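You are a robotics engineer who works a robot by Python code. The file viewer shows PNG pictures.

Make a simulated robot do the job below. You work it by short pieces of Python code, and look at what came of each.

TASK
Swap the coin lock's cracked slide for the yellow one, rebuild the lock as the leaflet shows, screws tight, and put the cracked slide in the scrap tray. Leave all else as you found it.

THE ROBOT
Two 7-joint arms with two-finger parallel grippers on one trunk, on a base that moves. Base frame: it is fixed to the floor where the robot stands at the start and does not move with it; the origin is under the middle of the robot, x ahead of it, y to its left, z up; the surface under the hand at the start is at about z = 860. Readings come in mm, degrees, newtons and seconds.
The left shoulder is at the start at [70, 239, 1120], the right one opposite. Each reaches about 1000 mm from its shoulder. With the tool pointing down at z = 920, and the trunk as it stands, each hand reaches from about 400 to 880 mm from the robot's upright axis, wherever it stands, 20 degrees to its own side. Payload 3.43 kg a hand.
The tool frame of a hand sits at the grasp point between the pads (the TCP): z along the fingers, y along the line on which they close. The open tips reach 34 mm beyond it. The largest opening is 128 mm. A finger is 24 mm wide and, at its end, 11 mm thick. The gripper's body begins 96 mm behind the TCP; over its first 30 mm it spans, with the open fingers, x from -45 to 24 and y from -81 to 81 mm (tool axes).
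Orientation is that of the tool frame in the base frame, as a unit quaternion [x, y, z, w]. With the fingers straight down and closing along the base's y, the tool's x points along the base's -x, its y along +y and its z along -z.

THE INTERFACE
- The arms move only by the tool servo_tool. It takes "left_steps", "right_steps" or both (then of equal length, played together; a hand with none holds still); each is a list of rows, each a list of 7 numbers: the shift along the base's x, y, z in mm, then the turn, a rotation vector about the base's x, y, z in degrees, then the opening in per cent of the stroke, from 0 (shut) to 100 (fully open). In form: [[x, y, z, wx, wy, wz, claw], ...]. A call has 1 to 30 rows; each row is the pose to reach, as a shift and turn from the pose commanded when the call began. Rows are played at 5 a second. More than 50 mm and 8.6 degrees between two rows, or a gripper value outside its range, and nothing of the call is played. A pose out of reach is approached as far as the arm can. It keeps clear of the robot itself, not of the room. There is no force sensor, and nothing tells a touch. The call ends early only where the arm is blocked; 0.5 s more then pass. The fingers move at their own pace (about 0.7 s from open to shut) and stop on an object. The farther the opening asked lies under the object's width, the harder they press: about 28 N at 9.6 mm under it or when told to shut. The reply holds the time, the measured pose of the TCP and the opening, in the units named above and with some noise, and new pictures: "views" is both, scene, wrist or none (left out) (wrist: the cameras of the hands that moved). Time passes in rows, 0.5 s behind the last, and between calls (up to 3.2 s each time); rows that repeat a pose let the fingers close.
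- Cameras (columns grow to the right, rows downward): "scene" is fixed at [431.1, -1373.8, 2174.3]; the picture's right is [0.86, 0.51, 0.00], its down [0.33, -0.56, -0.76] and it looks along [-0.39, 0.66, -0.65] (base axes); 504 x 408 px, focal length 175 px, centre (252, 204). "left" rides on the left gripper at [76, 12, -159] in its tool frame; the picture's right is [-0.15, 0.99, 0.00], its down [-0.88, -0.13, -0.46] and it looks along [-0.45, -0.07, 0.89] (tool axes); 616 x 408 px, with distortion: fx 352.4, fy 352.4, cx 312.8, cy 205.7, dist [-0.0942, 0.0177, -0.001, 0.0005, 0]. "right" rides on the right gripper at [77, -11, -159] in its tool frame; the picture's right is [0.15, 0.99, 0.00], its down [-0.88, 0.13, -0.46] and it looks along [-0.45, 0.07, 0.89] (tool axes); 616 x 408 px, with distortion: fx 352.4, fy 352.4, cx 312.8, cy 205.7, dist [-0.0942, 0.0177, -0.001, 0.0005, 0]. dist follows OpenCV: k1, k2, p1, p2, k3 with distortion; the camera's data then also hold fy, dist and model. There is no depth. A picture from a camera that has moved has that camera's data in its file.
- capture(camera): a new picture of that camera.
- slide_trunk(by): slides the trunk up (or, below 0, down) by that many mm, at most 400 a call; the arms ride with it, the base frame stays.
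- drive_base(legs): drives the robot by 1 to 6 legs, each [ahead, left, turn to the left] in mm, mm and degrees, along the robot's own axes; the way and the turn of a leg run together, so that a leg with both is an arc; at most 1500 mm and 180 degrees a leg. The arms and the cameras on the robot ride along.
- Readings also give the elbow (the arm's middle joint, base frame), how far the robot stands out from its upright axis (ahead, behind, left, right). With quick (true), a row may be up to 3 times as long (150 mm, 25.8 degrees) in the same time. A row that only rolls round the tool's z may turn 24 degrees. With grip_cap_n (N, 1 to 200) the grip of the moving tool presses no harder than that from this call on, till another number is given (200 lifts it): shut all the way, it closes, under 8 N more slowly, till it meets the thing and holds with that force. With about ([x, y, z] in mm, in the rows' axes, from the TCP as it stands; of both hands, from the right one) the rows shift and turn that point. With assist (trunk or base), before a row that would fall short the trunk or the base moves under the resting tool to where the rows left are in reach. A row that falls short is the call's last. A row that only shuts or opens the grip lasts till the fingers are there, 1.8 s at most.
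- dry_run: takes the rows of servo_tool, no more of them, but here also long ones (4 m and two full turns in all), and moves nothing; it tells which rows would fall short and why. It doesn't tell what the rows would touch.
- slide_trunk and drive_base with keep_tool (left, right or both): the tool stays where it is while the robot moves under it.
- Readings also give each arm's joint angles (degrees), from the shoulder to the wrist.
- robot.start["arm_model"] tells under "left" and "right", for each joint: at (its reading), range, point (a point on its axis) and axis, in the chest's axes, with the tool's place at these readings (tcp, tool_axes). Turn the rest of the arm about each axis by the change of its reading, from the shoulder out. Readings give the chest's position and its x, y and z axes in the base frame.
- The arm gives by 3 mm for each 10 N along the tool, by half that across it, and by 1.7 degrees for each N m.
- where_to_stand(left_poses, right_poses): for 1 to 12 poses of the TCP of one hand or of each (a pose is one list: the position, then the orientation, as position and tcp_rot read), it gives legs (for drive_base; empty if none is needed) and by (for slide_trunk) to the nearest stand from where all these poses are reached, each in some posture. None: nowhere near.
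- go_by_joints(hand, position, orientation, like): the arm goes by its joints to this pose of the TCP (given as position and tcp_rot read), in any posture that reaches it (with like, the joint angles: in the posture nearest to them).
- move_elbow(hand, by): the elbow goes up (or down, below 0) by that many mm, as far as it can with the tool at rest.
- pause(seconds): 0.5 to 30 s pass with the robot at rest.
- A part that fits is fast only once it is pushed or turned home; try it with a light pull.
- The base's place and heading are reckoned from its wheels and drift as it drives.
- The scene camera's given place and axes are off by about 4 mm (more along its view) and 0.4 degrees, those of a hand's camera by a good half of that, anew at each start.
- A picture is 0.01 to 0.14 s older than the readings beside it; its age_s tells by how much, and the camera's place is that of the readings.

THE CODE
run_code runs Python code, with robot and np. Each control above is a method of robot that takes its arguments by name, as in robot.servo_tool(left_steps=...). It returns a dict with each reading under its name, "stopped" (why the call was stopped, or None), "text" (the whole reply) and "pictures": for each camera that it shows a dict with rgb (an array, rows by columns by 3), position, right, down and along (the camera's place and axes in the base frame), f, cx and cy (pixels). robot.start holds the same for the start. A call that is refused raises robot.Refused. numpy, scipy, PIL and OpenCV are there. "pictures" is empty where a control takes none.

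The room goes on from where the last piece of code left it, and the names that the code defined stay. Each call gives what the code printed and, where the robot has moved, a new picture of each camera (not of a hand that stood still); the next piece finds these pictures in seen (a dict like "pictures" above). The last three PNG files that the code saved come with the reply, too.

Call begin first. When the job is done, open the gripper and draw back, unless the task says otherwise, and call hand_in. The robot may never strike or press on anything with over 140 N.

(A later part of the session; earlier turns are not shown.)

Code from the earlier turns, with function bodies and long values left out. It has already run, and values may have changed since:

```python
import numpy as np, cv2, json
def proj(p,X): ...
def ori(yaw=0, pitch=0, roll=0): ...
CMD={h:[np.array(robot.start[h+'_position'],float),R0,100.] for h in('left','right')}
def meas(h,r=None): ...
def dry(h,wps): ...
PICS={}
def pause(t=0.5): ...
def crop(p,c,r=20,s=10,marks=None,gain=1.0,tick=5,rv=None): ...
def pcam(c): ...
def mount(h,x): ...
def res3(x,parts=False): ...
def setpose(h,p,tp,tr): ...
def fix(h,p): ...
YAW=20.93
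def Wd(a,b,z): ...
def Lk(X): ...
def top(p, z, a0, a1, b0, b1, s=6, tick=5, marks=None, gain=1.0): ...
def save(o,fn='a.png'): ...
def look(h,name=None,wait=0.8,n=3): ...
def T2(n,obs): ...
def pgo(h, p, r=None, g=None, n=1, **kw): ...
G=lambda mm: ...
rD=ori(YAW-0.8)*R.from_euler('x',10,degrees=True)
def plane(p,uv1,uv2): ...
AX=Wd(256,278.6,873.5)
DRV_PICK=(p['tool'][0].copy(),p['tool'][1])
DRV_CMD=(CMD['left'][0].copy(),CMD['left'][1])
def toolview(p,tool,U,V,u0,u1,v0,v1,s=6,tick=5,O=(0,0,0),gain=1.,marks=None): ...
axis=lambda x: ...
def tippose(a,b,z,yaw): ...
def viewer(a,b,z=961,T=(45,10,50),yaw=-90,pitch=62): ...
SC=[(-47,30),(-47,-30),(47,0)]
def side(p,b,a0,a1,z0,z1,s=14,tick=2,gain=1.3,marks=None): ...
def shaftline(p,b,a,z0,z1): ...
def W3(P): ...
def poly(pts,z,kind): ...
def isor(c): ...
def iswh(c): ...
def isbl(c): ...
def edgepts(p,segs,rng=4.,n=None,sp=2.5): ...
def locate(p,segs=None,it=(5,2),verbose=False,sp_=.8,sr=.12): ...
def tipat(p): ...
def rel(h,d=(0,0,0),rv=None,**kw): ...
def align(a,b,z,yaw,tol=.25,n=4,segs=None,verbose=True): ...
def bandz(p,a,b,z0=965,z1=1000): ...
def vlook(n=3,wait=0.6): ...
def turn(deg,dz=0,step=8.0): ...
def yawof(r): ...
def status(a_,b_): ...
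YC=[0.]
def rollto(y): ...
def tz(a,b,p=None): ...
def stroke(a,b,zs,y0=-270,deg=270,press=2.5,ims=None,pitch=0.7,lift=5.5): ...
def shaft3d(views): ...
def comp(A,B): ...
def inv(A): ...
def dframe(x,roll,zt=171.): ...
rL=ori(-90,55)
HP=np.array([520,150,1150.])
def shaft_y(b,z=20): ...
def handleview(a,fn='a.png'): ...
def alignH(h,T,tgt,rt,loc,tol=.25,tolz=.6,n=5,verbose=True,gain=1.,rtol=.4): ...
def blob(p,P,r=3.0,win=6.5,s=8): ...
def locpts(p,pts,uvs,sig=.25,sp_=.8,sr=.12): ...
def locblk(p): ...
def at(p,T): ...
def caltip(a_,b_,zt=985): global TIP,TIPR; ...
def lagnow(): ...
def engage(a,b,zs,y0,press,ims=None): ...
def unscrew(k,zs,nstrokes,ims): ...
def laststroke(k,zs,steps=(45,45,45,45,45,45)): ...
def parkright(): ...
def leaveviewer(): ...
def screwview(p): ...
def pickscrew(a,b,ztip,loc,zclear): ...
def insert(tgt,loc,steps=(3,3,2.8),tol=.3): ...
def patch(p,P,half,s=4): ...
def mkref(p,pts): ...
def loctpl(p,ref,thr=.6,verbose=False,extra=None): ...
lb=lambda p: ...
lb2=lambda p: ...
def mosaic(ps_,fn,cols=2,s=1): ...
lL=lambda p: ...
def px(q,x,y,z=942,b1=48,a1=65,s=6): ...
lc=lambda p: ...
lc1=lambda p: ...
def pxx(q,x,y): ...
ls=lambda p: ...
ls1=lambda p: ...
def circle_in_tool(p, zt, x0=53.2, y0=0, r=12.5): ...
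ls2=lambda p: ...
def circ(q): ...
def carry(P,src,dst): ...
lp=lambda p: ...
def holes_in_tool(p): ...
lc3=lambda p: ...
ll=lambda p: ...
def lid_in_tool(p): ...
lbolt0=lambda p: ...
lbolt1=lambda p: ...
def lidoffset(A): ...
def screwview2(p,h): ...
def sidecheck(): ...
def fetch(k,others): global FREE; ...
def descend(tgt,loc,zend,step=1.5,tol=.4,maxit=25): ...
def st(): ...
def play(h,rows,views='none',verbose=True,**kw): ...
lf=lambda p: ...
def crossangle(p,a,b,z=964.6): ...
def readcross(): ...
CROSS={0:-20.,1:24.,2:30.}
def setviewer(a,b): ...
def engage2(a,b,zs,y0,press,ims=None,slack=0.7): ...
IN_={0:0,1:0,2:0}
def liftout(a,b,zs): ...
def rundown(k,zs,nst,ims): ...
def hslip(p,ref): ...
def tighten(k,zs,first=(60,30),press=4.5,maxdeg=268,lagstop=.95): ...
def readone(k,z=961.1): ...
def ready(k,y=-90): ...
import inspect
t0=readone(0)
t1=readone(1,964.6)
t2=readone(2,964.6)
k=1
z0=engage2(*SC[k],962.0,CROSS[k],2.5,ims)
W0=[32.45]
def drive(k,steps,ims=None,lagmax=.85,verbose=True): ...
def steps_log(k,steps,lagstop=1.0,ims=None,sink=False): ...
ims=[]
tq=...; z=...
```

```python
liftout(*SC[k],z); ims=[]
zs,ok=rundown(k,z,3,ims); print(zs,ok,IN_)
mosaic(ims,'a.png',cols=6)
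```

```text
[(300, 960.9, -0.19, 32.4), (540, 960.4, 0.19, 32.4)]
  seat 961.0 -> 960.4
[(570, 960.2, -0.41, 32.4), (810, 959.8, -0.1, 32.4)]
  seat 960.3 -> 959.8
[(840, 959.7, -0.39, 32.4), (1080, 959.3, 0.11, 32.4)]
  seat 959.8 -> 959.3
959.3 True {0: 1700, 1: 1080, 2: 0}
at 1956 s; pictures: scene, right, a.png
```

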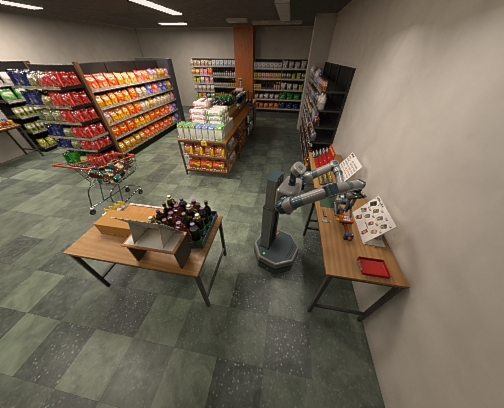

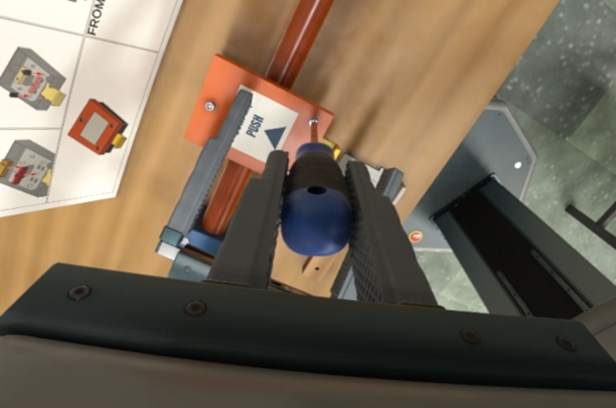

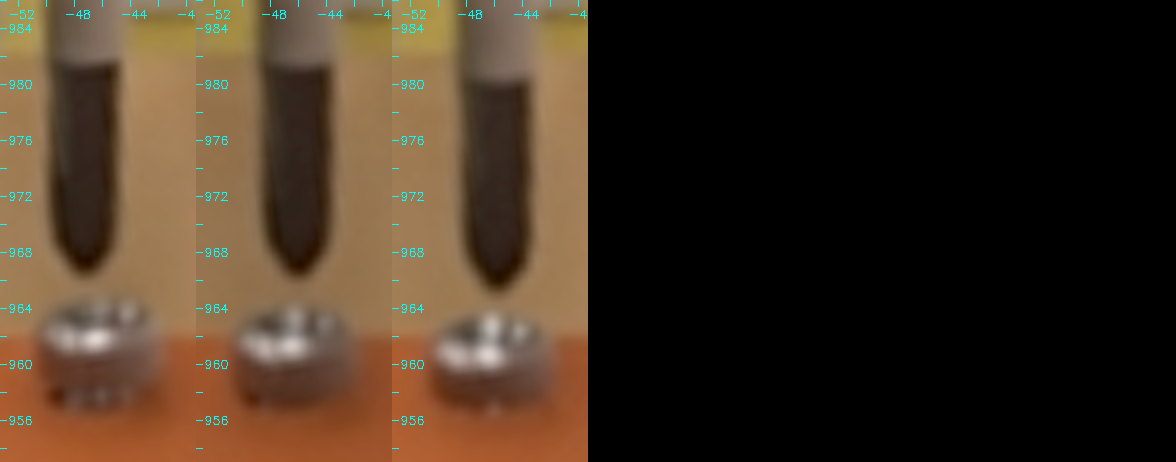

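```python
z0=engage2(*SC[k],zs,CROSS[k],3.5); print(z0)
if z0 is not None:
    hit=steps_log(k,[60,60,45,30,30,15,15,15],sink=True)
    if not hit:
        z,v=tz(*SC[k]); liftout(*SC[k],z); zs=z
        z0=engage2(*SC[k],zs,CROSS[k],4.5); print(z0)
        if z0 is not None: hit=steps_log(k,[10]*27,sink=True)
print(hit,IN_,YC)
```

```text
959.0999999999999
lag0 -0.13
1140 z 958.9 lag 0.26 [-0.84  0.34] 32.4
1200 z 958.9 lag 0.15 [-0.39  0.1 ] 32.4
1245 z 958.8 lag 0.35 [ 0.51 -0.39] 32.4
1275 z 958.8 lag 0.41 [ 0.43 -0.25] 32.4
1305 z 958.7 lag -0.01 [-0.15 -0.01] 32.4
1320 z 958.7 lag 0.22 [-0.02  0.01] 32.4
1335 z 958.7 lag 0.09 [-0.05  0.08] 32.7
1350 z 958.6 lag 0.17 [-0.09  0.04] 32.7
958.5999999999999
lag0 -0.07
1360 z 958.6 lag 0.12 [-0.28 -0.01] 32.7
1370 z 958.5 lag -0.01 [-0.18  0.11] 32.7
1380 z 958.4 lag -0.07 [-0.12  0.1 ] 32.7
1390 z 958.5 lag 0.24 [-0.14  0.13] 32.7
1400 z 958.4 lag -0.01 [-0.31 -0.02] 32.7
1410 z 958.4 lag -0.02 [0.   0.14] 32.7
1420 z 958.3 lag -0.01 [-0.22  0.03] 32.7
1430 z 958.3 lag 0.17 [-0.11 -0.02] 32.7
1440 z 958.3 lag 0.16 [-0.09 -0.01] 32.7
1450 z 958.3 lag 0.24 [ 0.03 -0.03] 32.7
1460 z 958.3 lag 0.06 [-0.15  0.13] 32.7
1470 z 958.3 lag 0.21 [0.08 0.  ] 32.7
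1480 z 958.3 lag 0.05 [ 0.17 -0.06] 32.7
1490 z 958.3 lag 0.03 [ 0.01 -0.07] 32.7
1500 z 958.3 lag 0.12 [-0.16 -0.07] 32.7
1510 z 958.3 lag 0.24 [ 0.13 -0.18] 32.7
1520 z 958.3 lag 0.34 [ 0.11 -0.04] 32.7
1530 z 958.3 lag 0.24 [ 0.17 -0.1 ] 32.7
1540 z 958.4 lag 0.38 [ 0.09 -0.1 ] 32.7
1550 z 958.4 lag 0.17 [ 0.06 -0.04] 32.7
1560 z 958.3 lag 0.46 [-0.05 -0.01] 32.7
1570 z 958.4 lag 0.48 [-0.1 -0. ] 32.7
1580 z 958.4 lag 0.54 [ 0.02 -0.01] 32.7
1590 z 958.4 lag 0.28 [-0.08 -0.02] 32.7
1600 z 958.3 lag 0.33 [0.02 0.02] 32.7
1610 z 958.3 lag 0.47 [-0.    0.04] 32.7
1620 z 958.4 lag 0.34 [-0.14  0.03] 32.7
False {0: 1700, 1: 1620, 2: 0} [-251.0]
at 2041 s; pictures: scene, right
```

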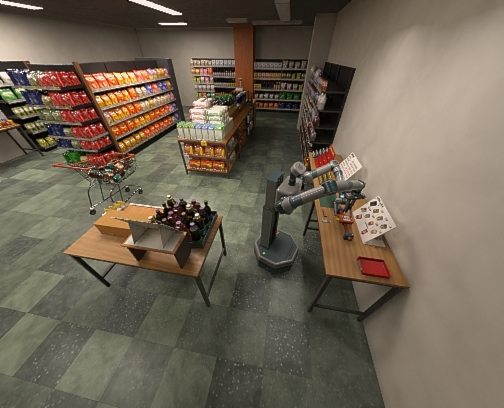

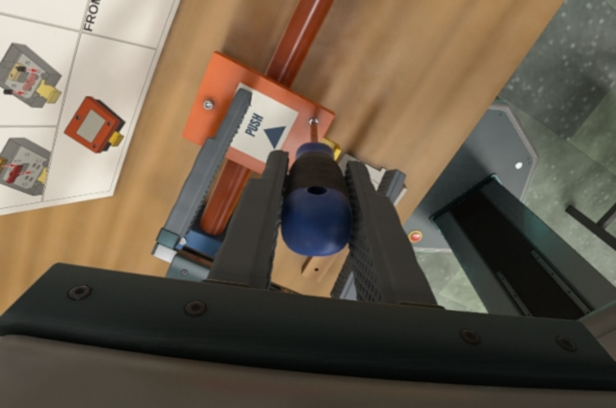

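```python
W0[0]=32.6
z,v=tz(*SC[k]); liftout(*SC[k],z); zs=z
z0=engage2(*SC[k],zs,CROSS[k],4.5); print(z0)
if z0 is not None: hit=steps_log(k,[5]*36,sink=False)
print(hit,IN_,YC)
```

```text
959.1999999999999
lag0 0.03
1625 z 959.4 lag 0.20 [-0.07 -0.01] 32.7
1630 z 959.4 lag 0.10 [-0.14  0.03] 32.7
1635 z 959.4 lag 0.30 [-0.01 -0.05] 32.7
1640 z 959.4 lag 0.09 [-0.16  0.01] 32.7
1645 z 959.3 lag 0.01 [-0.06  0.18] 32.7
1650 z 959.3 lag -0.02 [-0.02  0.07] 32.7
1655 z 959.3 lag 0.12 [-0.08  0.07] 32.7
1660 z 959.4 lag 0.28 [-0.1   0.04] 32.7
1665 z 959.4 lag -0.04 [-0.12  0.08] 32.7
1670 z 959.4 lag 0.13 [-0.08  0.06] 32.7
1675 z 959.4 lag 0.31 [-0.07  0.01] 32.7
1680 z 959.4 lag -0.06 [-0.07  0.02] 32.7
1685 z 959.2 lag 0.05 [-0.12  0.02] 32.7
1690 z 958.4 lag 0.02 [-0.09  0.03] 32.7
1695 z 958.4 lag -0.11 [-0.11  0.02] 32.7
1700 z 958.4 lag 0.31 [-0.02 -0.02] 32.7
1705 z 958.4 lag 0.16 [-0.05 -0.01] 32.7
1710 z 958.3 lag 0.31 [ 0.02 -0.01] 32.7
1715 z 958.3 lag 0.55 [-0.04 -0.01] 32.7
1720 z 958.3 lag 0.21 [0.05 0.03] 32.7
1725 z 958.3 lag 0.34 [0.   0.06] 32.7
1730 z 958.3 lag 0.20 [-0.1   0.09] 32.7
1735 z 958.3 lag 0.66 [0.01 0.02] 32.7
1740 z 958.3 lag 0.28 [0.07 0.02] 32.7
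1745 z 958.3 lag 0.31 [ 0.16 -0.03] 32.7
1750 z 958.3 lag 0.29 [ 0.06 -0.06] 32.7
1755 z 958.3 lag 0.57 [ 0.05 -0.04] 32.7
1760 z 958.3 lag 0.59 [-0.04 -0.01] 32.7
1765 z 958.3 lag 0.70 [ 0.02 -0.02] 32.7
1770 z 958.3 lag 0.49 [-0.1  -0.08] 32.7
1775 z 958.3 lag 0.82 [ 0.05 -0.03] 32.7
1780 z 958.3 lag 1.42 [ 0.15 -0.02] 32.7
stop
True {0: 1700, 1: 1780, 2: 0} [-141.0]
at 2105 s; pictures: scene, right
```

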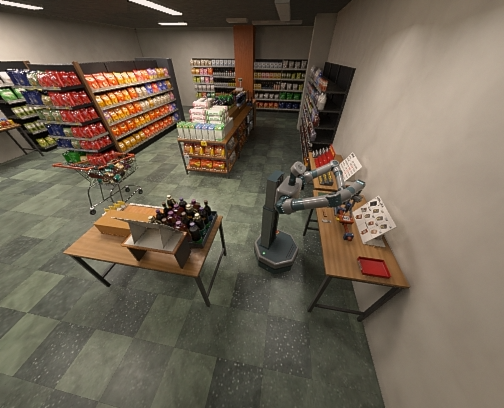

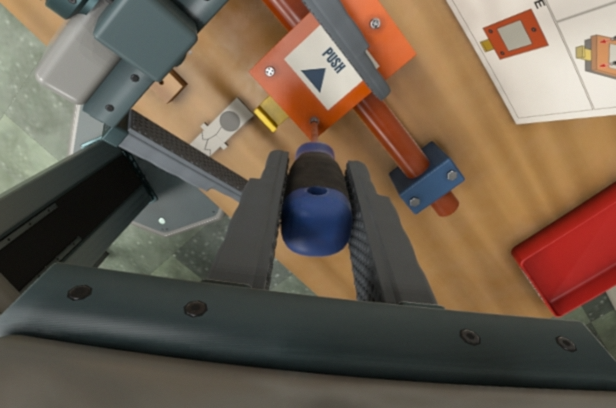

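```python
hit=steps_log(k,[1.5,1.5],lagstop=2.2)
```

```text
lag0 1.42
1781.5 z 958.4 lag 1.99 [-0.44  0.36] 32.6
1783.0 z 958.3 lag 2.04 [-0.84  0.51] 32.8
at 2108 s; pictures: scene
```

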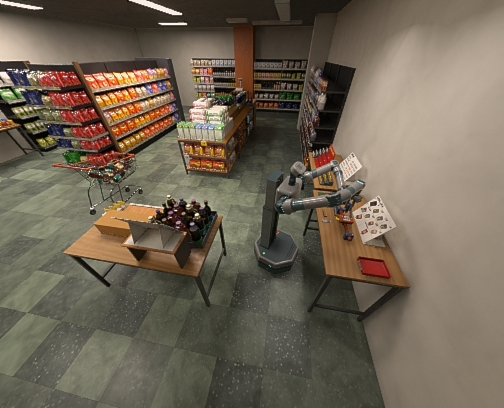

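```python
turn(3.5,0,step=1); YC[0]+=3.5; pause(.5); print(lagnow())
print(liftout(*SC[k],958.4), meas('right')[2])
rel('right',(0,0,12),step=6)
x,dz,ro=caltip(*SC[k]); print(x,dz,ro)
rollto(-90)
```

```text
0.2527394892130985
963.5999999999999 32.8
0 [-41.81 -28.9  974.79] 0.8000000000000682 33
-90 [-44.07 -32.1  974.06] 0.900000000000091 69
-180 [-45.92 -29.55 975.44] 0.5 75
-270 [-45.16 -26.84 975.66] 0.7000000000000455 41
tip [-0.67 -0.57] slope [ 0.35 -0.08] 0.16769008201071992 dz 0.7250000000000512 runout -1.9281242309540545 0.22892032151280262
[-0.67 -0.57  0.01 -0.  ] 0.7250000000000512 [-1.93  0.23]
at 2125 s; pictures: scene, right
```

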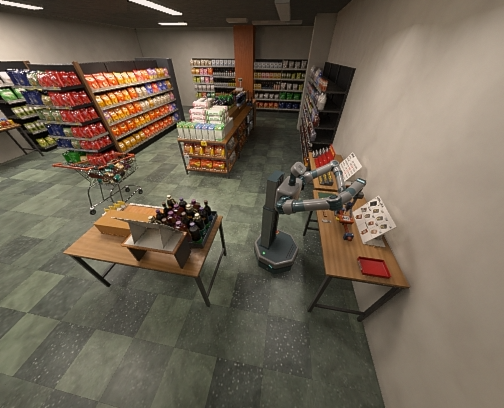

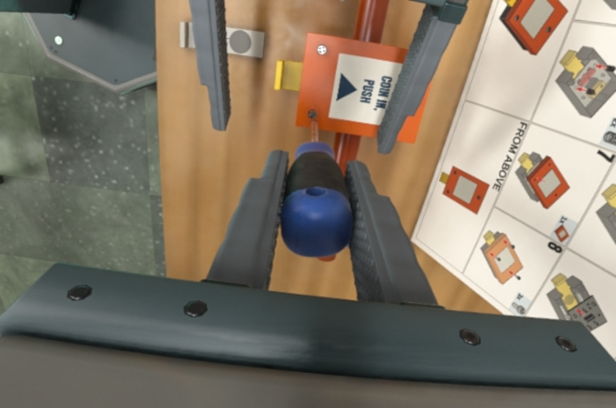

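```python
ims=[];rec=[]
for y in(0,-90,-180,-270):
    rollto(y); v=vlook(wait=1); a=locate(look('right',wait=0)); t=tipat(a)
    sl=shaftline(v,t[1],t[0],t[2]+4,t[2]+60)
    print(y,np.round(t,2),a['n'],v['n'],np.round(sl[::3,1]-t[0],1),np.round(sl[::3,2],1))
    ims.append(side(v,t[1],t[0]-8,t[0]+8,t[2]-5,t[2]+60,10,marks=[(t[0],t[2]),(t[0],t[2]+25),(t[0],t[2]+50)]))
rollto(-90)
mosaic(ims,'a.png',cols=4)
```

```text
0 [-41.3  -29.6  975.12] 33 95 [-2.3 -2.2 -2.1 -2.3 -3.2 -3.4 -2.4 -3.6  0.8 -2.1] [ 5.1  5.5  5.9  5.4  3.6  3.1  5.1  3.1 12.5  5.5]
-90 [-44.06 -32.77 974.66] 69 95 [-0.3 -0.5 -0.4 -1.2 -0.6 -0.9 -0.7 -0.1  0.6 -0.3] [5.6 5.5 5.4 3.8 5.2 4.8 5.1 6.2 8.8 5.6]
-180 [-46.54 -30.08 974.98] 77 94 [ 1.6  1.4  1.7  1.8  1.4  0.6  2.1  2.1 -0.9  2. ] [ 5.6  5.2  5.6  5.9  5.   3.2  6.2  6.2 12.   5.5]
-270 [-45.32 -27.13 974.76] 40 95 [ 0.1  0.2  0.2  0.2 -1.1 -0.1 -0.9 -1.4  1.7  0.3] [5.2 5.5 5.6 5.5 3.  5.  3.4 8.4 8.6 5.4]
at 2139 s; pictures: scene, a.png
```

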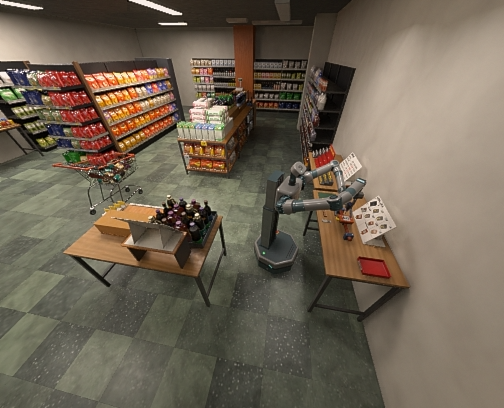

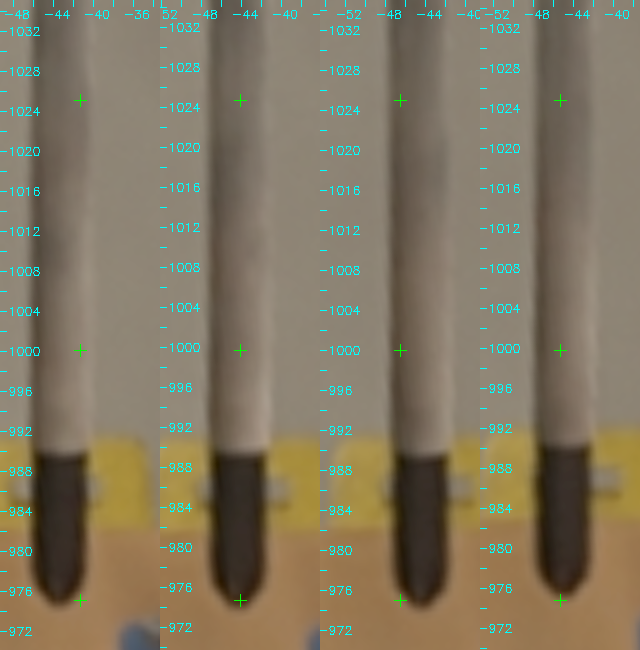

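```python
TIP=np.array([-0.8,-0.55,172.2]); TIPR=np.array([-0.7,-0.3,172.2]); W0[0]=32.75
leaveviewer(); parkright()
t1=readone(1,961.1); t2=readone(2,964.6)
k=2; CROSS[2]=24.
ready(k); ims=[]
z0=engage2(*SC[k],961.8,CROSS[k],2.5,ims); print(z0)
if z0 is not None:
    z,tq=drive(k,(4,6,10,20,50),ims)
mosaic(ims,'a.png',cols=6)
```

```text
cross [ 25.14 -36.04  -0.     0.3 ]
cross [26.79 30.6   0.15  0.3 ]
961.5999999999999
[(4, 961.6, 0.12, 32.8), (10, 961.6, -0.25, 32.8), (20, 961.6, 0.03, 32.8), (40, 961.5, -0.04, 32.8), (90, 961.4, -0.14, 32.8)]
at 2186 s; pictures: scene, right, left, a.png
```

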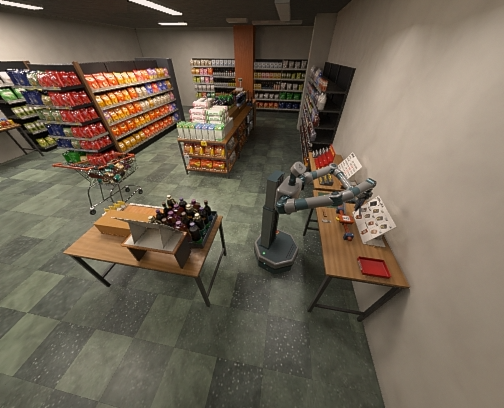

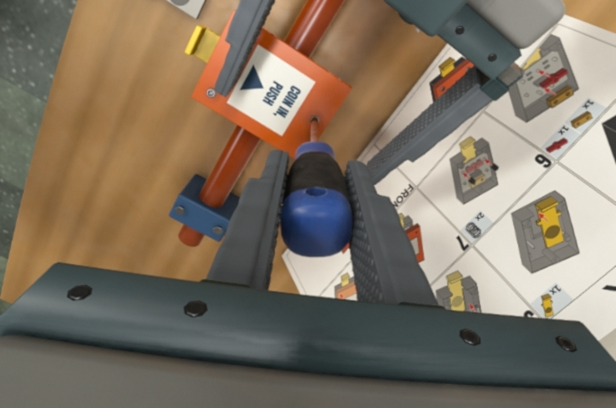

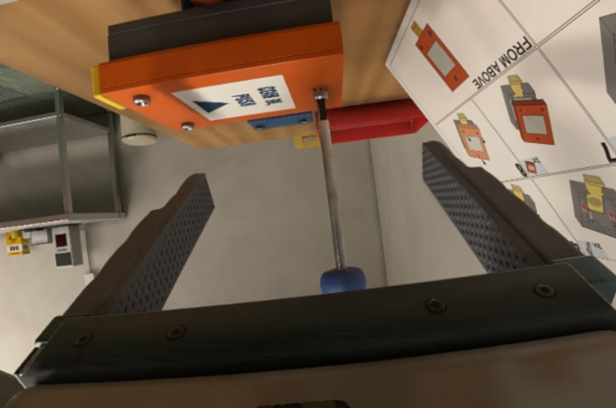

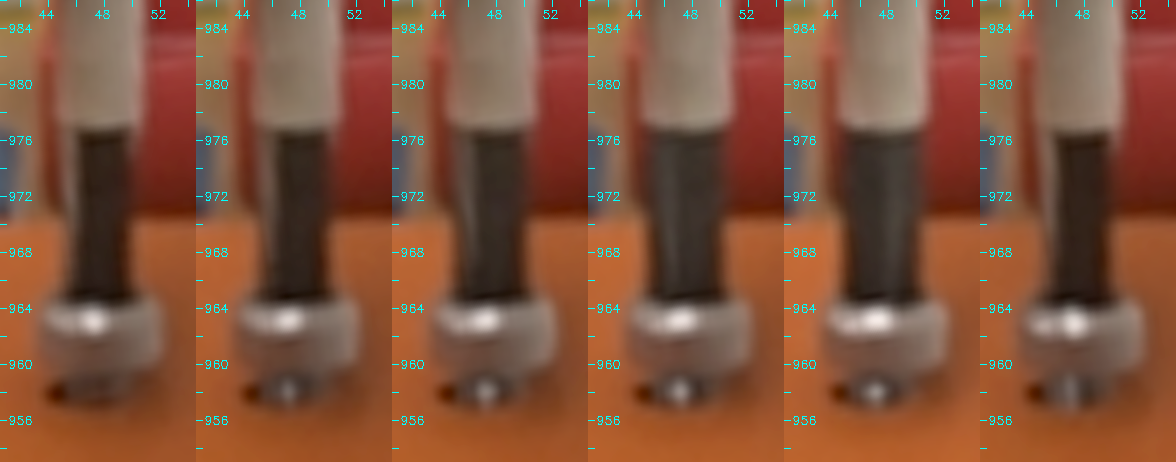

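```python
z,tq=drive(k,(90,90))
liftout(*SC[k],z); ims=[]
if not tq and z<961.3:
    zs,ok=rundown(k,z,3,ims); print(zs,ok,IN_)
    mosaic(ims,'a.png',cols=6)
```

```text
[(180, 961.2, -0.15, 32.8), (270, 961.0, -0.35, 32.8)]
[(300, 960.9, -0.07, 32.8), (540, 960.4, -0.03, 32.8)]
  seat 961.0 -> 960.4
[(570, 960.4, -0.21, 32.7), (810, 959.9, 0.07, 32.7)]
  seat 960.4 -> 959.9
[(840, 959.8, -0.35, 32.7), (1080, 959.3, 0.03, 32.7)]
  seat 959.8 -> 959.3
959.3 True {0: 1700, 1: 1783.0, 2: 1080}
at 2264 s; pictures: scene, right, a.png
```

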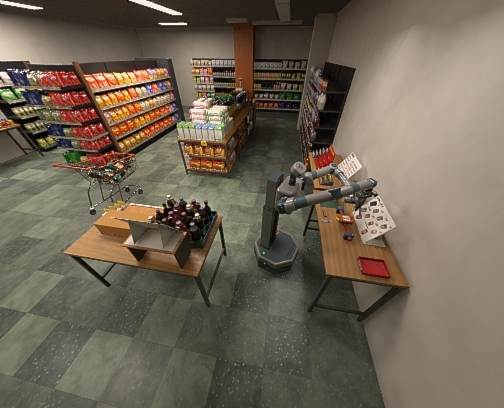

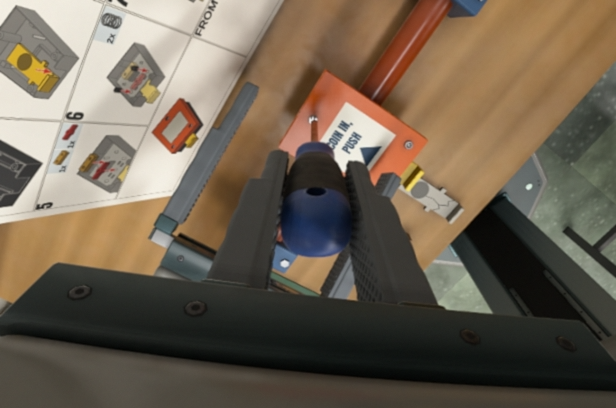

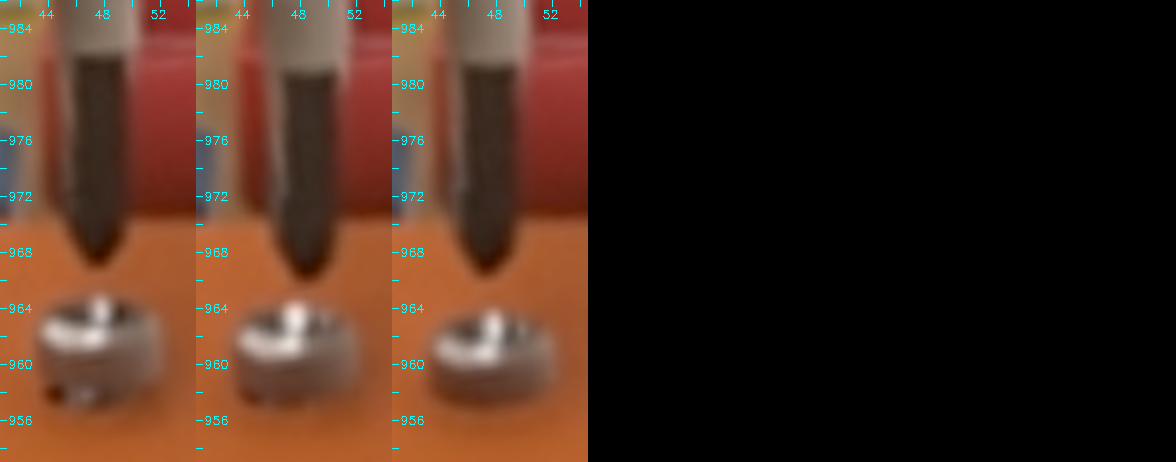

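```python
z0=engage2(*SC[k],zs,CROSS[k],3.5); print(z0)
if z0 is not None:
    hit=steps_log(k,[45,45,45,45,30,30,15,15],sink=True)
    if not hit:
        z,v=tz(*SC[k]); liftout(*SC[k],z); zs=z
        z0=engage2(*SC[k],zs,CROSS[k]+2,4.5); print(z0)
        if z0 is not None: hit=steps_log(k,[12]+[10]*26,sink=True)
print(hit,IN_,YC)
```

```text
959.3
lag0 -0.11
1125 z 959.2 lag 0.13 [-0.68  0.44] 32.7
1170 z 959.1 lag 0.18 [-0.7   0.01] 32.7
1215 z 959.0 lag -0.05 [0.26 0.06] 32.7
1260 z 958.9 lag 0.13 [ 0.52 -0.34] 32.7
1290 z 958.9 lag 0.13 [ 0.05 -0.14] 32.7
1320 z 958.8 lag -0.03 [-0.2  -0.09] 32.7
1335 z 958.7 lag 0.01 [-0.05  0.01] 32.7
1350 z 958.6 lag 0.17 [ 0.01 -0.02] 32.7
958.5999999999999
lag0 -0.14
1362 z 958.6 lag -0.07 [-0.18  0.01] 32.7
1372 z 958.6 lag -0.09 [-0.19  0.11] 32.7
1382 z 958.6 lag 0.19 [-0.12  0.16] 32.7
1392 z 958.6 lag 0.37 [-0.11  0.11] 32.7
1402 z 958.6 lag -0.02 [-0.11  0.05] 32.7
1412 z 958.6 lag 0.01 [-0.15 -0.01] 32.7
1422 z 958.5 lag 0.26 [-0.14  0.  ] 32.7
1432 z 958.5 lag 0.03 [-0.17  0.  ] 32.7
1442 z 958.5 lag 0.07 [-0.17  0.03] 32.7
1452 z 958.5 lag -0.12 [-0.07  0.09] 32.7
1462 z 958.5 lag 0.09 [-0.13  0.01] 32.7
1472 z 958.5 lag 0.03 [0.2  0.09] 32.7
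1482 z 958.5 lag 0.19 [ 0.18 -0.07] 32.4
stop
True {0: 1700, 1: 1783.0, 2: 1482} [-106.0]
at 2325 s; pictures: scene, right
```

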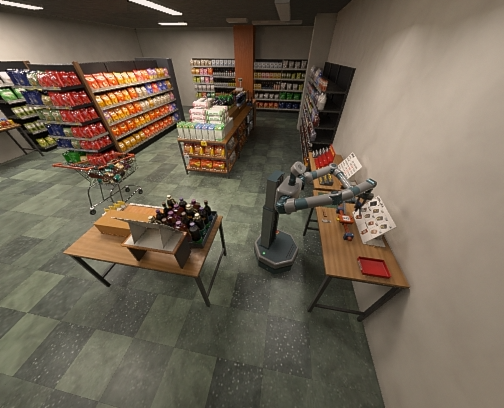

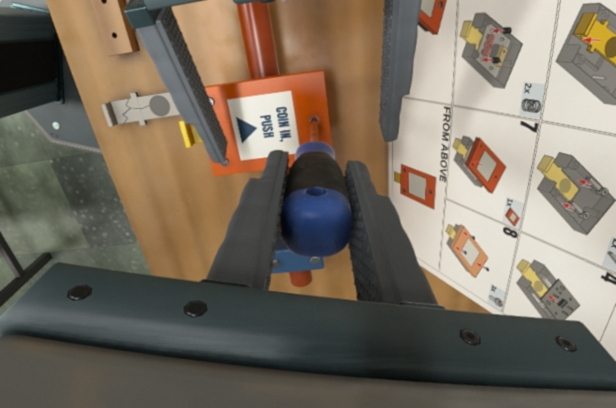

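```python
W0[0]=32.6
hit=steps_log(k,[10]*14,sink=False)
if not hit:
    z,v=tz(*SC[k]); liftout(*SC[k],z); zs=z
    z0=engage2(*SC[k],zs,CROSS[k]+5,4.5); print(z0)
    if z0 is not None: hit=steps_log(k,[5]*40,sink=False)
print(hit,IN_,YC)
```

```text
lag0 0.20
1492 z 958.5 lag 0.06 [ 0.08 -0.12] 32.4
1502 z 958.5 lag 0.23 [ 0.08 -0.09] 32.4
1512 z 958.5 lag 0.18 [ 0.12 -0.06] 32.4
1522 z 958.5 lag 0.15 [ 0.06 -0.09] 32.4
1532 z 958.5 lag 0.19 [ 0.21 -0.12] 32.4
1542 z 958.5 lag 0.29 [ 0.06 -0.08] 32.4
1552 z 958.5 lag 0.24 [ 0.01 -0.04] 32.4
1562 z 958.5 lag 0.37 [-0.06  0.01] 32.4
1572 z 958.5 lag 0.12 [-0.07 -0.04] 32.4
1582 z 958.5 lag 0.13 [-0.03 -0.01] 32.4
1592 z 958.5 lag 0.29 [-0.08 -0.03] 32.4
1602 z 958.5 lag 0.16 [-0.09 -0.01] 32.4
1612 z 958.5 lag 0.28 [ 0.04 -0.  ] 32.4
1622 z 958.5 lag 0.20 [-0.   -0.01] 32.4
958.4
lag0 -0.11
1627 z 958.4 lag 0.29 [ 0.04 -0.  ] 32.5
1632 z 958.5 lag 0.07 [-0.18  0.02] 32.5
1637 z 958.5 lag 0.40 [-0.06 -0.01] 32.5
1642 z 958.4 lag 0.32 [-0.04  0.06] 32.5
1647 z 958.5 lag 0.49 [-0.11  0.05] 32.5
1652 z 958.5 lag 0.30 [-0.04  0.1 ] 32.5
1657 z 958.5 lag 0.50 [-0.05  0.08] 32.5
1662 z 958.5 lag 0.35 [-0.08  0.05] 32.5
1667 z 958.5 lag 0.69 [-0.04  0.06] 32.5
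1672 z 958.5 lag 0.33 [-0.06  0.04] 32.5
1677 z 958.5 lag 0.31 [-0.11  0.  ] 32.5
1682 z 958.5 lag 0.70 [-0.04  0.01] 32.5
1687 z 958.5 lag 0.61 [-0.11 -0.01] 32.5
1692 z 958.5 lag 0.89 [-0.12 -0.02] 32.5
1697 z 958.5 lag 1.46 [-0.01  0.03] 32.5
stop
True {0: 1700, 1: 1783.0, 2: 1697} [-46.0]
at 2385 s; pictures: scene, right
```

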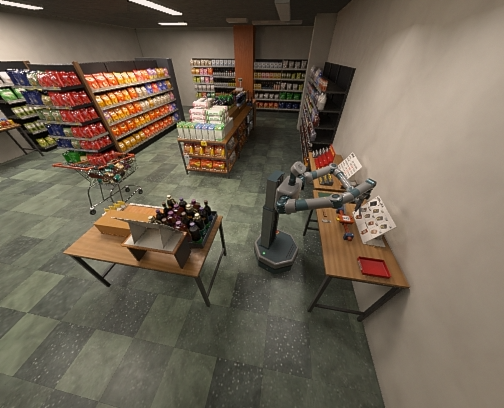

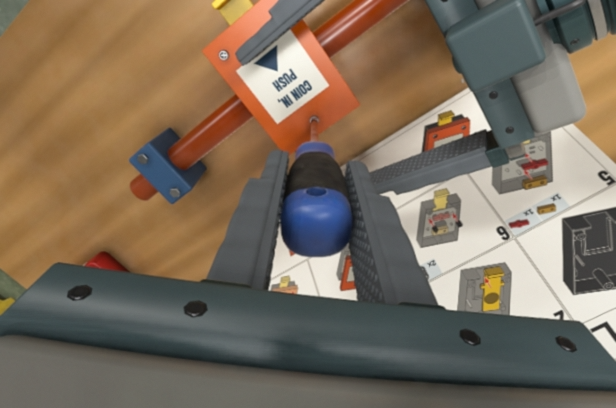

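```python
hit=steps_log(k,[1.5,1.5],lagstop=2.2)
turn(3.5,0,step=1); YC[0]+=3.5; pause(.5); print(lagnow())
print(liftout(*SC[k],958.4), meas('right')[2])
rel('right',(0,0,12),step=6)
x,dz,ro=caltip(*SC[k]); print(x,dz,ro)
rollto(-90)
```

```text
lag0 1.46
1698.5 z 958.5 lag 1.96 [-0.63  0.17] 32.6
1700.0 z 958.5 lag 2.05 [-0.58 -0.02] 32.5
-0.19327693467840845
964.5999999999999 32.5
0 [ 50.32   0.53 976.53] -0.09999999999990905 79
-90 [ 47.99   0.87 975.4 ] -0.39999999999997726 96
-180 [ 46.98   2.24 976.02] -0.7999999999999545 41
-270 [ 48.43   2.45 976.75] 0.0 80
tip [ 0.45 -0.06] slope [0.82 0.09] 0.17651543796195587 dz -0.3249999999999602 runout -0.546641637335938 -0.0009990945413278496
[ 0.45 -0.06  0.01  0.  ] -0.3249999999999602 [-0.55 -0.  ]
at 2407 s; pictures: scene, right
```

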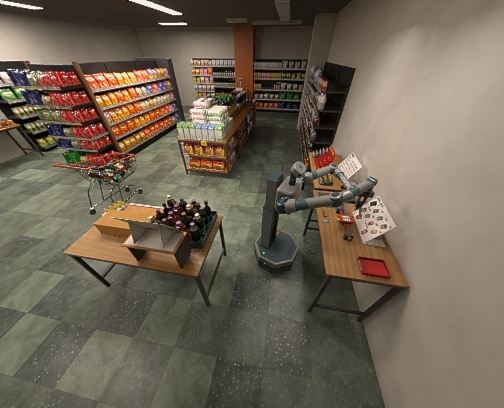

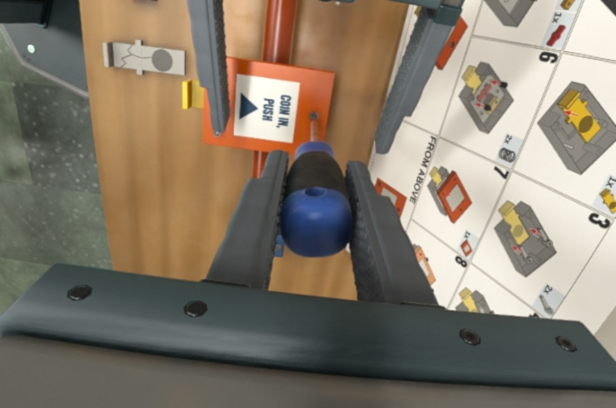

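```python
TIP=np.array([0.45,-0.06,171.9]); TIPR=np.array([0.2,-0.1,171.9]); W0[0]=32.55; XT=x.copy()
leaveviewer(); parkright()
t2=readone(2,961.1); t0=readone(0,961.1)
k=0; ready(k)
z0=engage2(*SC[k],958.4,11.,4.5); print(z0)
if z0 is not None:
    hit=steps_log(k,[3]*10,sink=False)
print(IN_,YC)
```

```text
cross [ 27.01 -26.35  -0.15   0.15]
cross [24.5  18.68 -0.3   0.3 ]
958.3
lag0 0.13
1703 z 958.4 lag 0.14 [-0.03  0.01] 32.9
stop
{0: 1703, 1: 1783.0, 2: 1700.0} [8.0]
at 2448 s; pictures: scene, right, left
```

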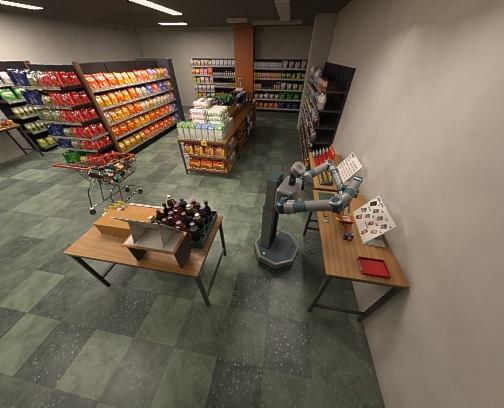

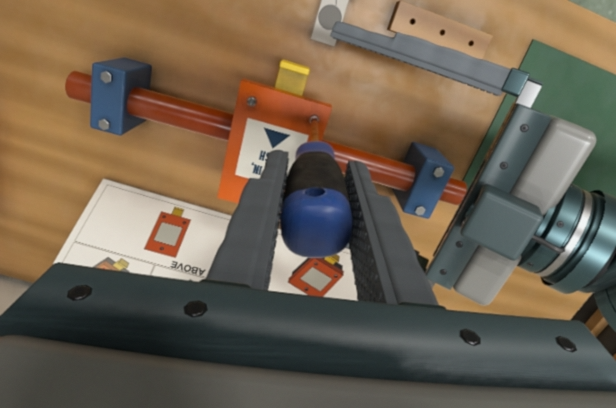

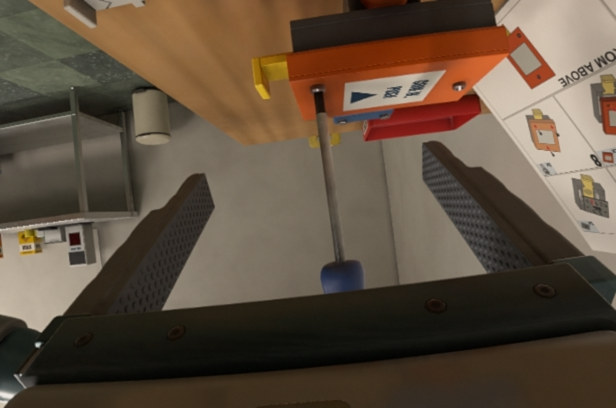

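```python
W0[0]=32.7
hit=steps_log(k,[3]*10,sink=False)
print(IN_,YC)
```

```text
lag0 0.14
1706 z 958.4 lag 0.24 [-0.14  0.05] 32.9
1709 z 958.4 lag 0.69 [-0.03 -0.  ] 32.9
1712 z 958.4 lag 1.25 [-0.03  0.07] 32.9
stop
{0: 1712, 1: 1783.0, 2: 1700.0} [-1.0]
at 2452 s; pictures: scene, right
```

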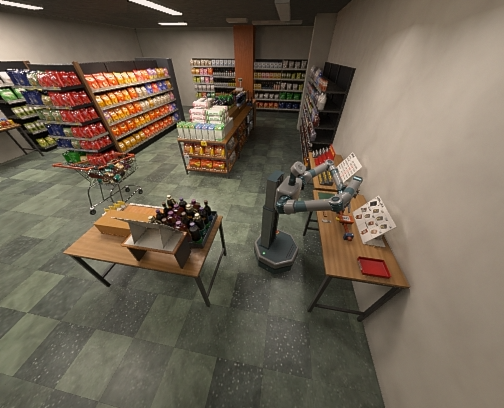

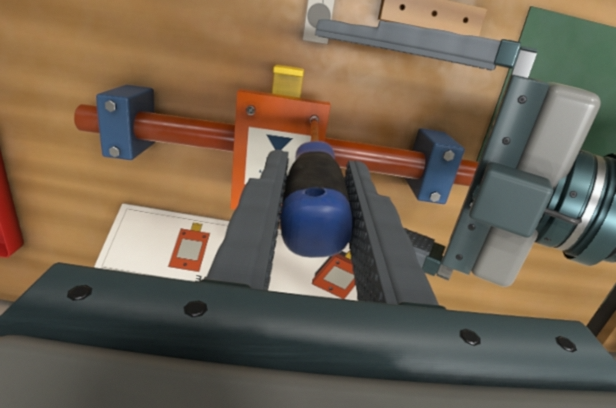

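```python
hit=steps_log(k,[1.5,1.5],lagstop=1.9)
turn(3.5,0,step=1); YC[0]+=3.5; pause(.5); print(lagnow())
print(liftout(*SC[k],958.4), meas('right')[2])
rel('right',(0,0,12),step=6)
x,dz,ro=caltip(*SC[k]); print(x,dz,ro); XT=x.copy()
rollto(-90)
v=vlook(n=4)
leaveviewer(); parkright()
t0=readone(0,961.1); t1=readone(1,961.1); t2=readone(2,961.1)
mosaic([crop(v,(200,0,540,150)) if False else v['rgb'][0:160,220:540]],'a.png',cols=1,s=3)
```

```text
lag0 1.25
1713.5 z 958.4 lag 1.92 [-0.39  0.25] 33.0
stop
-0.15452370987719632
963.0 33.0
0 [-46.15  29.98 974.7 ] 0.3000000000000682 51
-90 [-45.36  29.97 974.28] -0.599999999999909 45
-180 [-46.24  28.83 973.93] -0.5 90
-270 [-47.07  30.08 973.96] 0.10000000000002274 96
tip [ 0.47 -0.44] slope [ 0.68 -0.08] 0.1917188455786962 dz -0.17499999999995453 runout 0.26569396380169863 0.4208759229703105
[ 0.47 -0.44  0.01 -0.  ] -0.17499999999995453 [0.27 0.42]
cross [25.   16.95 -0.3   0.3 ]
cross [ 27.5  -37.2   -0.15   0.15]
cross [ 26.89 -29.43  -0.15   0.15]
at 2493 s; pictures: scene, right, left, a.png
```

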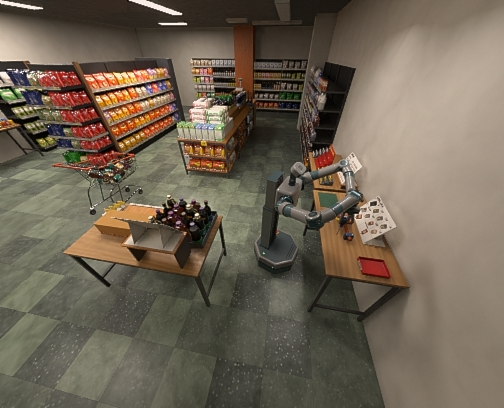

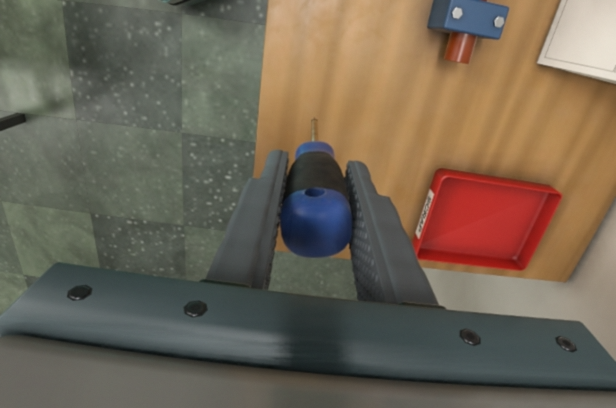

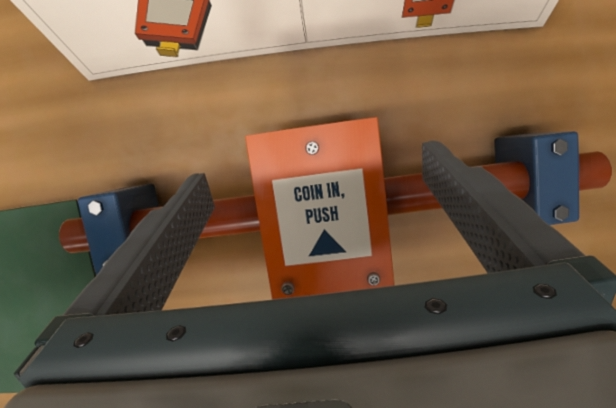

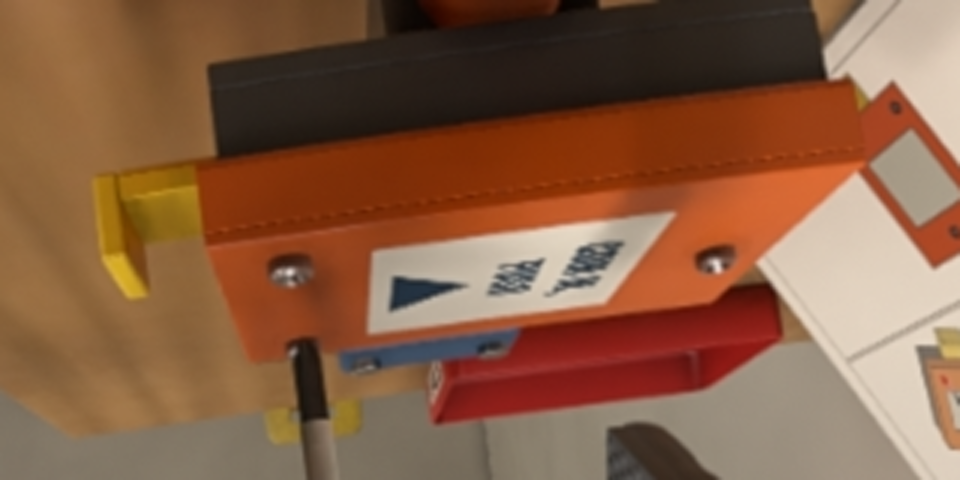

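```python
print(list(PICS.keys()))
print('DRV_PICK',DRV_PICK,'\nDRV_CMD',DRV_CMD,'\nAX',AX,Lk(AX),'\nHP',HP, '\nrD',rD.as_quat(),'\nrL',rL.as_quat(), (rL*ori(-90,55).inv()).magnitude())
for n in ['LP','RP','LPa','REL','HAND','AXD','DV']: print(n,globals()[n] if not isinstance(globals()[n],dict) else list(globals()[n].keys()))
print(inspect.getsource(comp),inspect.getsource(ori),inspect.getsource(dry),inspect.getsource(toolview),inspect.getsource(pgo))
```

```text
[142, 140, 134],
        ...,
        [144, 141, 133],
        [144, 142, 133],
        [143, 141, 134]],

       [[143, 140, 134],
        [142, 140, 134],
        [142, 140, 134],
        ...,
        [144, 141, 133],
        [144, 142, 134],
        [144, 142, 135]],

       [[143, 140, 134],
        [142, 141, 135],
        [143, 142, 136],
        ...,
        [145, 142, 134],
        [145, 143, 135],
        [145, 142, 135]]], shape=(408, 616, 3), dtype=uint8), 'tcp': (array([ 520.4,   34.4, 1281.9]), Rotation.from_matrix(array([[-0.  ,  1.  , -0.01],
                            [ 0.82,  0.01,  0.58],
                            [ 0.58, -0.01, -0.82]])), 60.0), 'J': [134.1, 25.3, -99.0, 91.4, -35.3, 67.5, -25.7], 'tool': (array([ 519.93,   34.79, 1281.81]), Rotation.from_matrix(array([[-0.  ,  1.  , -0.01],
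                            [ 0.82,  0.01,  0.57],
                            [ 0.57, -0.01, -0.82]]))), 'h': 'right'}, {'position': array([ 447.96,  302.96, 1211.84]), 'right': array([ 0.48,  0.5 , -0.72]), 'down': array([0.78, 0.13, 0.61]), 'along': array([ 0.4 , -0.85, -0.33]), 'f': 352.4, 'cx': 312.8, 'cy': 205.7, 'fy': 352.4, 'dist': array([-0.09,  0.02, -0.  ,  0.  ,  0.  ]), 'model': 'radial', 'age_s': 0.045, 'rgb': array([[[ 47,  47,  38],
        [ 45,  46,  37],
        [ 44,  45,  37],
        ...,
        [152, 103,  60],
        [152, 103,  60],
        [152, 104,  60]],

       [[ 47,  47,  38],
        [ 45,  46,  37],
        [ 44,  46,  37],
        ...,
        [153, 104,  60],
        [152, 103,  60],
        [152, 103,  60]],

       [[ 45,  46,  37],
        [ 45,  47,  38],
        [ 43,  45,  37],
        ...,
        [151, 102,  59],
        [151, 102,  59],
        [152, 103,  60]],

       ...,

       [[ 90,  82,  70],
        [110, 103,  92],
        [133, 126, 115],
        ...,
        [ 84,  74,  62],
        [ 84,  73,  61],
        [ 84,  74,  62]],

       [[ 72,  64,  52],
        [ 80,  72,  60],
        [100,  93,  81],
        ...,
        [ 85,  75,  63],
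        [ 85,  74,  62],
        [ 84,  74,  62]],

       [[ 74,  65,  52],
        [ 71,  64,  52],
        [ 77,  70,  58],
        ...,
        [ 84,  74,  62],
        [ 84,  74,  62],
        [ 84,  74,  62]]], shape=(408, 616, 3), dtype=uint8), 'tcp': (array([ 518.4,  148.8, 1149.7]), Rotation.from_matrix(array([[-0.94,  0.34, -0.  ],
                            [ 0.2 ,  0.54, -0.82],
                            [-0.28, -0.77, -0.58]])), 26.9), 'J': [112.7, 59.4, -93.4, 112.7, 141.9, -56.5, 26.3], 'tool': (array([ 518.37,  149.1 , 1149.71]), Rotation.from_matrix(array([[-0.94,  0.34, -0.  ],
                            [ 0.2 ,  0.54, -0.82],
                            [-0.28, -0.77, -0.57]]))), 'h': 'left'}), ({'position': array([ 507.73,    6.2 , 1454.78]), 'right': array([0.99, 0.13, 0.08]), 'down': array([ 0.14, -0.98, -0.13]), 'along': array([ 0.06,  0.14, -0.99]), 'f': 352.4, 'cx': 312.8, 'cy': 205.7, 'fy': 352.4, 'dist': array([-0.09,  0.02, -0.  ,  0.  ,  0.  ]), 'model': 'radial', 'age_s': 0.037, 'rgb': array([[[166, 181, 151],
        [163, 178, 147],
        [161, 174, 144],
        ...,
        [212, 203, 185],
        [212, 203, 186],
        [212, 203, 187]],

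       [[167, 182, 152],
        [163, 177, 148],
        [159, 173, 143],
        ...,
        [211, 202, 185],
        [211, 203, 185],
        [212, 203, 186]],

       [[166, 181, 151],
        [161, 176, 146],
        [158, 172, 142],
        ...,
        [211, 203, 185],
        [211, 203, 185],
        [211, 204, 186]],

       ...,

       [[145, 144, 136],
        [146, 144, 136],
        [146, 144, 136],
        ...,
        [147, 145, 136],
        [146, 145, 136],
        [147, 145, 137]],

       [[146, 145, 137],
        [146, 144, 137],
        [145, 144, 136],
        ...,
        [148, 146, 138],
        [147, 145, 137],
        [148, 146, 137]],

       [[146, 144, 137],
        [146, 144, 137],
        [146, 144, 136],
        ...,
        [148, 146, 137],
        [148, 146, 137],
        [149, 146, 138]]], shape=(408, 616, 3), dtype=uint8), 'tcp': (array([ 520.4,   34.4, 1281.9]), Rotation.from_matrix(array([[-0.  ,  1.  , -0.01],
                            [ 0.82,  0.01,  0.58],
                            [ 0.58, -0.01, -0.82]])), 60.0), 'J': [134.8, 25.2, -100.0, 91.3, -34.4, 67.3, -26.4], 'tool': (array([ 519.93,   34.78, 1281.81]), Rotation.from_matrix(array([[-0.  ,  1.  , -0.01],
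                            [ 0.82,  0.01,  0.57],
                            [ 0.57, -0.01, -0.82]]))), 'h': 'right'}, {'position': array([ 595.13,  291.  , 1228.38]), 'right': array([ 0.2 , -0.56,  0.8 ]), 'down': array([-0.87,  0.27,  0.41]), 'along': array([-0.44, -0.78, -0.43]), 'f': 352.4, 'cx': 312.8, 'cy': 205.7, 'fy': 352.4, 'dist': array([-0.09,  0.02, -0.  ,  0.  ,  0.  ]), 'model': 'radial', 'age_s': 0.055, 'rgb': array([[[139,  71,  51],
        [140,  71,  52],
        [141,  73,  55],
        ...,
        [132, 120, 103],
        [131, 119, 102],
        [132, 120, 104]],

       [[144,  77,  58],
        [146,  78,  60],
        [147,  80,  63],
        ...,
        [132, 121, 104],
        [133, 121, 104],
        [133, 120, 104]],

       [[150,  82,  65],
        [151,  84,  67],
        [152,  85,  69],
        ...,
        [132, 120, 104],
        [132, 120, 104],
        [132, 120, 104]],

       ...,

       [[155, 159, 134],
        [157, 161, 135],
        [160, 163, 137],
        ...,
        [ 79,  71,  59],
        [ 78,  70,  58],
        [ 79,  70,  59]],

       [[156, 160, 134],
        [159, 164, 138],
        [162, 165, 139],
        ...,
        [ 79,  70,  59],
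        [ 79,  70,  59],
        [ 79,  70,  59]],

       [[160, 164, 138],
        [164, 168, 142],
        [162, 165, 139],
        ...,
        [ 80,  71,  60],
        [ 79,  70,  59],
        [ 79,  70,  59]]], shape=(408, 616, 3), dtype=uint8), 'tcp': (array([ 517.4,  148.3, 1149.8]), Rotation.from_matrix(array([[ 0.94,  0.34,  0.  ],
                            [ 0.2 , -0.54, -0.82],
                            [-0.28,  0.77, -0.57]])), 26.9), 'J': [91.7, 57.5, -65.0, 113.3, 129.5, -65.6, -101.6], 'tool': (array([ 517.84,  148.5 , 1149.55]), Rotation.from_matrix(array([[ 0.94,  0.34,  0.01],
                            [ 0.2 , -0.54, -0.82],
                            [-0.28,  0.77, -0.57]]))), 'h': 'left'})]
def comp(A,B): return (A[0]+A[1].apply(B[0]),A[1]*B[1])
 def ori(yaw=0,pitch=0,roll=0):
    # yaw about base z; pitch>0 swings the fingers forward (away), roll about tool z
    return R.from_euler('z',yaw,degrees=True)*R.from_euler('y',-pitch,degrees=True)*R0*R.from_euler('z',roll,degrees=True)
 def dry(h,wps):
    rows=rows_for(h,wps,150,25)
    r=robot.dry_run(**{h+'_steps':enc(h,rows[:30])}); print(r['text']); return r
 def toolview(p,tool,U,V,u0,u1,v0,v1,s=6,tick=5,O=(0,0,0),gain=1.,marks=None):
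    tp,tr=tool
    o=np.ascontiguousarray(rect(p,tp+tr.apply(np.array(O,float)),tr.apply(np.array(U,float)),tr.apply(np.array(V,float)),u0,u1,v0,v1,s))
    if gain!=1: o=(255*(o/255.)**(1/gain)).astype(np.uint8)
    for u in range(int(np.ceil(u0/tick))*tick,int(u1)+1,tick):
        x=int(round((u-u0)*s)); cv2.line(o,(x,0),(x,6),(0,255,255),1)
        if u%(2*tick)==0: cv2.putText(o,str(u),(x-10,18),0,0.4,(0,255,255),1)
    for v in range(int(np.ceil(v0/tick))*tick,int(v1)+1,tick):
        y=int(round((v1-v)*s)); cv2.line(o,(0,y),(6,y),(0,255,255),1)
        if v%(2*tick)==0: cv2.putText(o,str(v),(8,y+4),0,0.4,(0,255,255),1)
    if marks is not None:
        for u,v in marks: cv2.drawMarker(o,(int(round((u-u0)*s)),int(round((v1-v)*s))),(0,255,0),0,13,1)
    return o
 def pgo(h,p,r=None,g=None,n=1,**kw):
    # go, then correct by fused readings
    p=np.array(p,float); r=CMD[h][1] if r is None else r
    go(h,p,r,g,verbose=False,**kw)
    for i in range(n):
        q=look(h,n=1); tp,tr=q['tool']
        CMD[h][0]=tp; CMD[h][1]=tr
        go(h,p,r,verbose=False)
at 2493 s; pictures: none, as the robot has not moved
```

```python
print(list(PICS.keys()))
def pp(n,T):
    try: print(n,np.round(Lk(T[0]),1),np.round(T[0],1),np.round((ori(YAW).inv()*T[1]).as_rotvec(degrees=True),1),T[2:] )
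    except Exception as e: print(n,type(T),str(T)[:200])
for n in ['DRV_PICK','DRV_CMD','LP','RP','LPa','REL']: pp(n,globals()[n])
print(Lk(AX),HP,(rL*ori(-90,55).inv()).magnitude(),(ori(YAW).inv()*rD).as_rotvec(degrees=True))
for kk,p in PICS.items():
    if isinstance(p,dict) and 'position' in p:
        u=proj(p,Wd(290,279,874)); u=np.ravel(u)
        d=(Wd(290,279,874)-p['position'])
        if d@p['along']>0 and 0<u[0]<616 and 0<u[1]<408: print(kk,np.round(u),round(np.linalg.norm(d)))
```

```text
['leaf1', 'leaf2', 'leaf3', 'leaf4', 'leaf5', 'leaf6', 'lock1', 'drv0', 'd1', 'd2', 'd3', 'd4', 'd5', 'd6', 'h1', 'h1l', 'h2', 'h3', 'h4', 'h5', 'tipend', 'h6', 'blk1', 'blk2', 'blk3', 'mat', 'lidhover']
DRV_PICK [253.3 282.9 898.8] [746.7 492.  898.8] [10.2  0.5  0.8] ()
DRV_CMD [256.1 283.3 900.1] [749.2 493.3 900.1] [10.   0.1  0.8] ()
LP [ -80.6   44.5 1150. ] [ 520.  150. 1150.] [ 52.6 -36.2 101.1] ()
RP [ -97.4    8.2 1186.5] [ 517.3  110.1 1186.5] [-32.7  16.6  96.3] ()
LPa [ -81.5   43.4 1148.5] [ 519.5  148.6 1148.5] [ 52.9 -36.1 100.9] ()
REL [-668.7  108.2   22.3] [-52.   -0.6  22.3] [ 16.8 -92.8  15.6] ()
[256.  278.6 873.5] [ 520.  150. 1150.] 0.0 [10.    0.07  0.8 ]
leaf1 [471.  86.] 733
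leaf6 [506.  80.] 407
lock1 [474. 366.] 584
drv0 [341. 268.] 587
d1 [282. 236.] 351
d2 [348. 218.] 330
d3 [323. 203.] 259
d4 [324. 235.] 220
d5 [323. 235.] 220
d6 [324. 204.] 254
h1 [458.  16.] 811
h3 [501.  55.] 707
h4 [499.  54.] 707
h5 [499.  54.] 706
h6 [485.  11.] 699
mat [277. 390.] 586
lidhover [572. 333.] 541
at 2493 s; pictures: none, as the robot has not moved
```

```python
mosaic([PICS[n] for n in ('d1','d3','d4','d6','h1','h5')],'a.png',cols=2)
```

```text
at 2493 s; pictures: a.png
```

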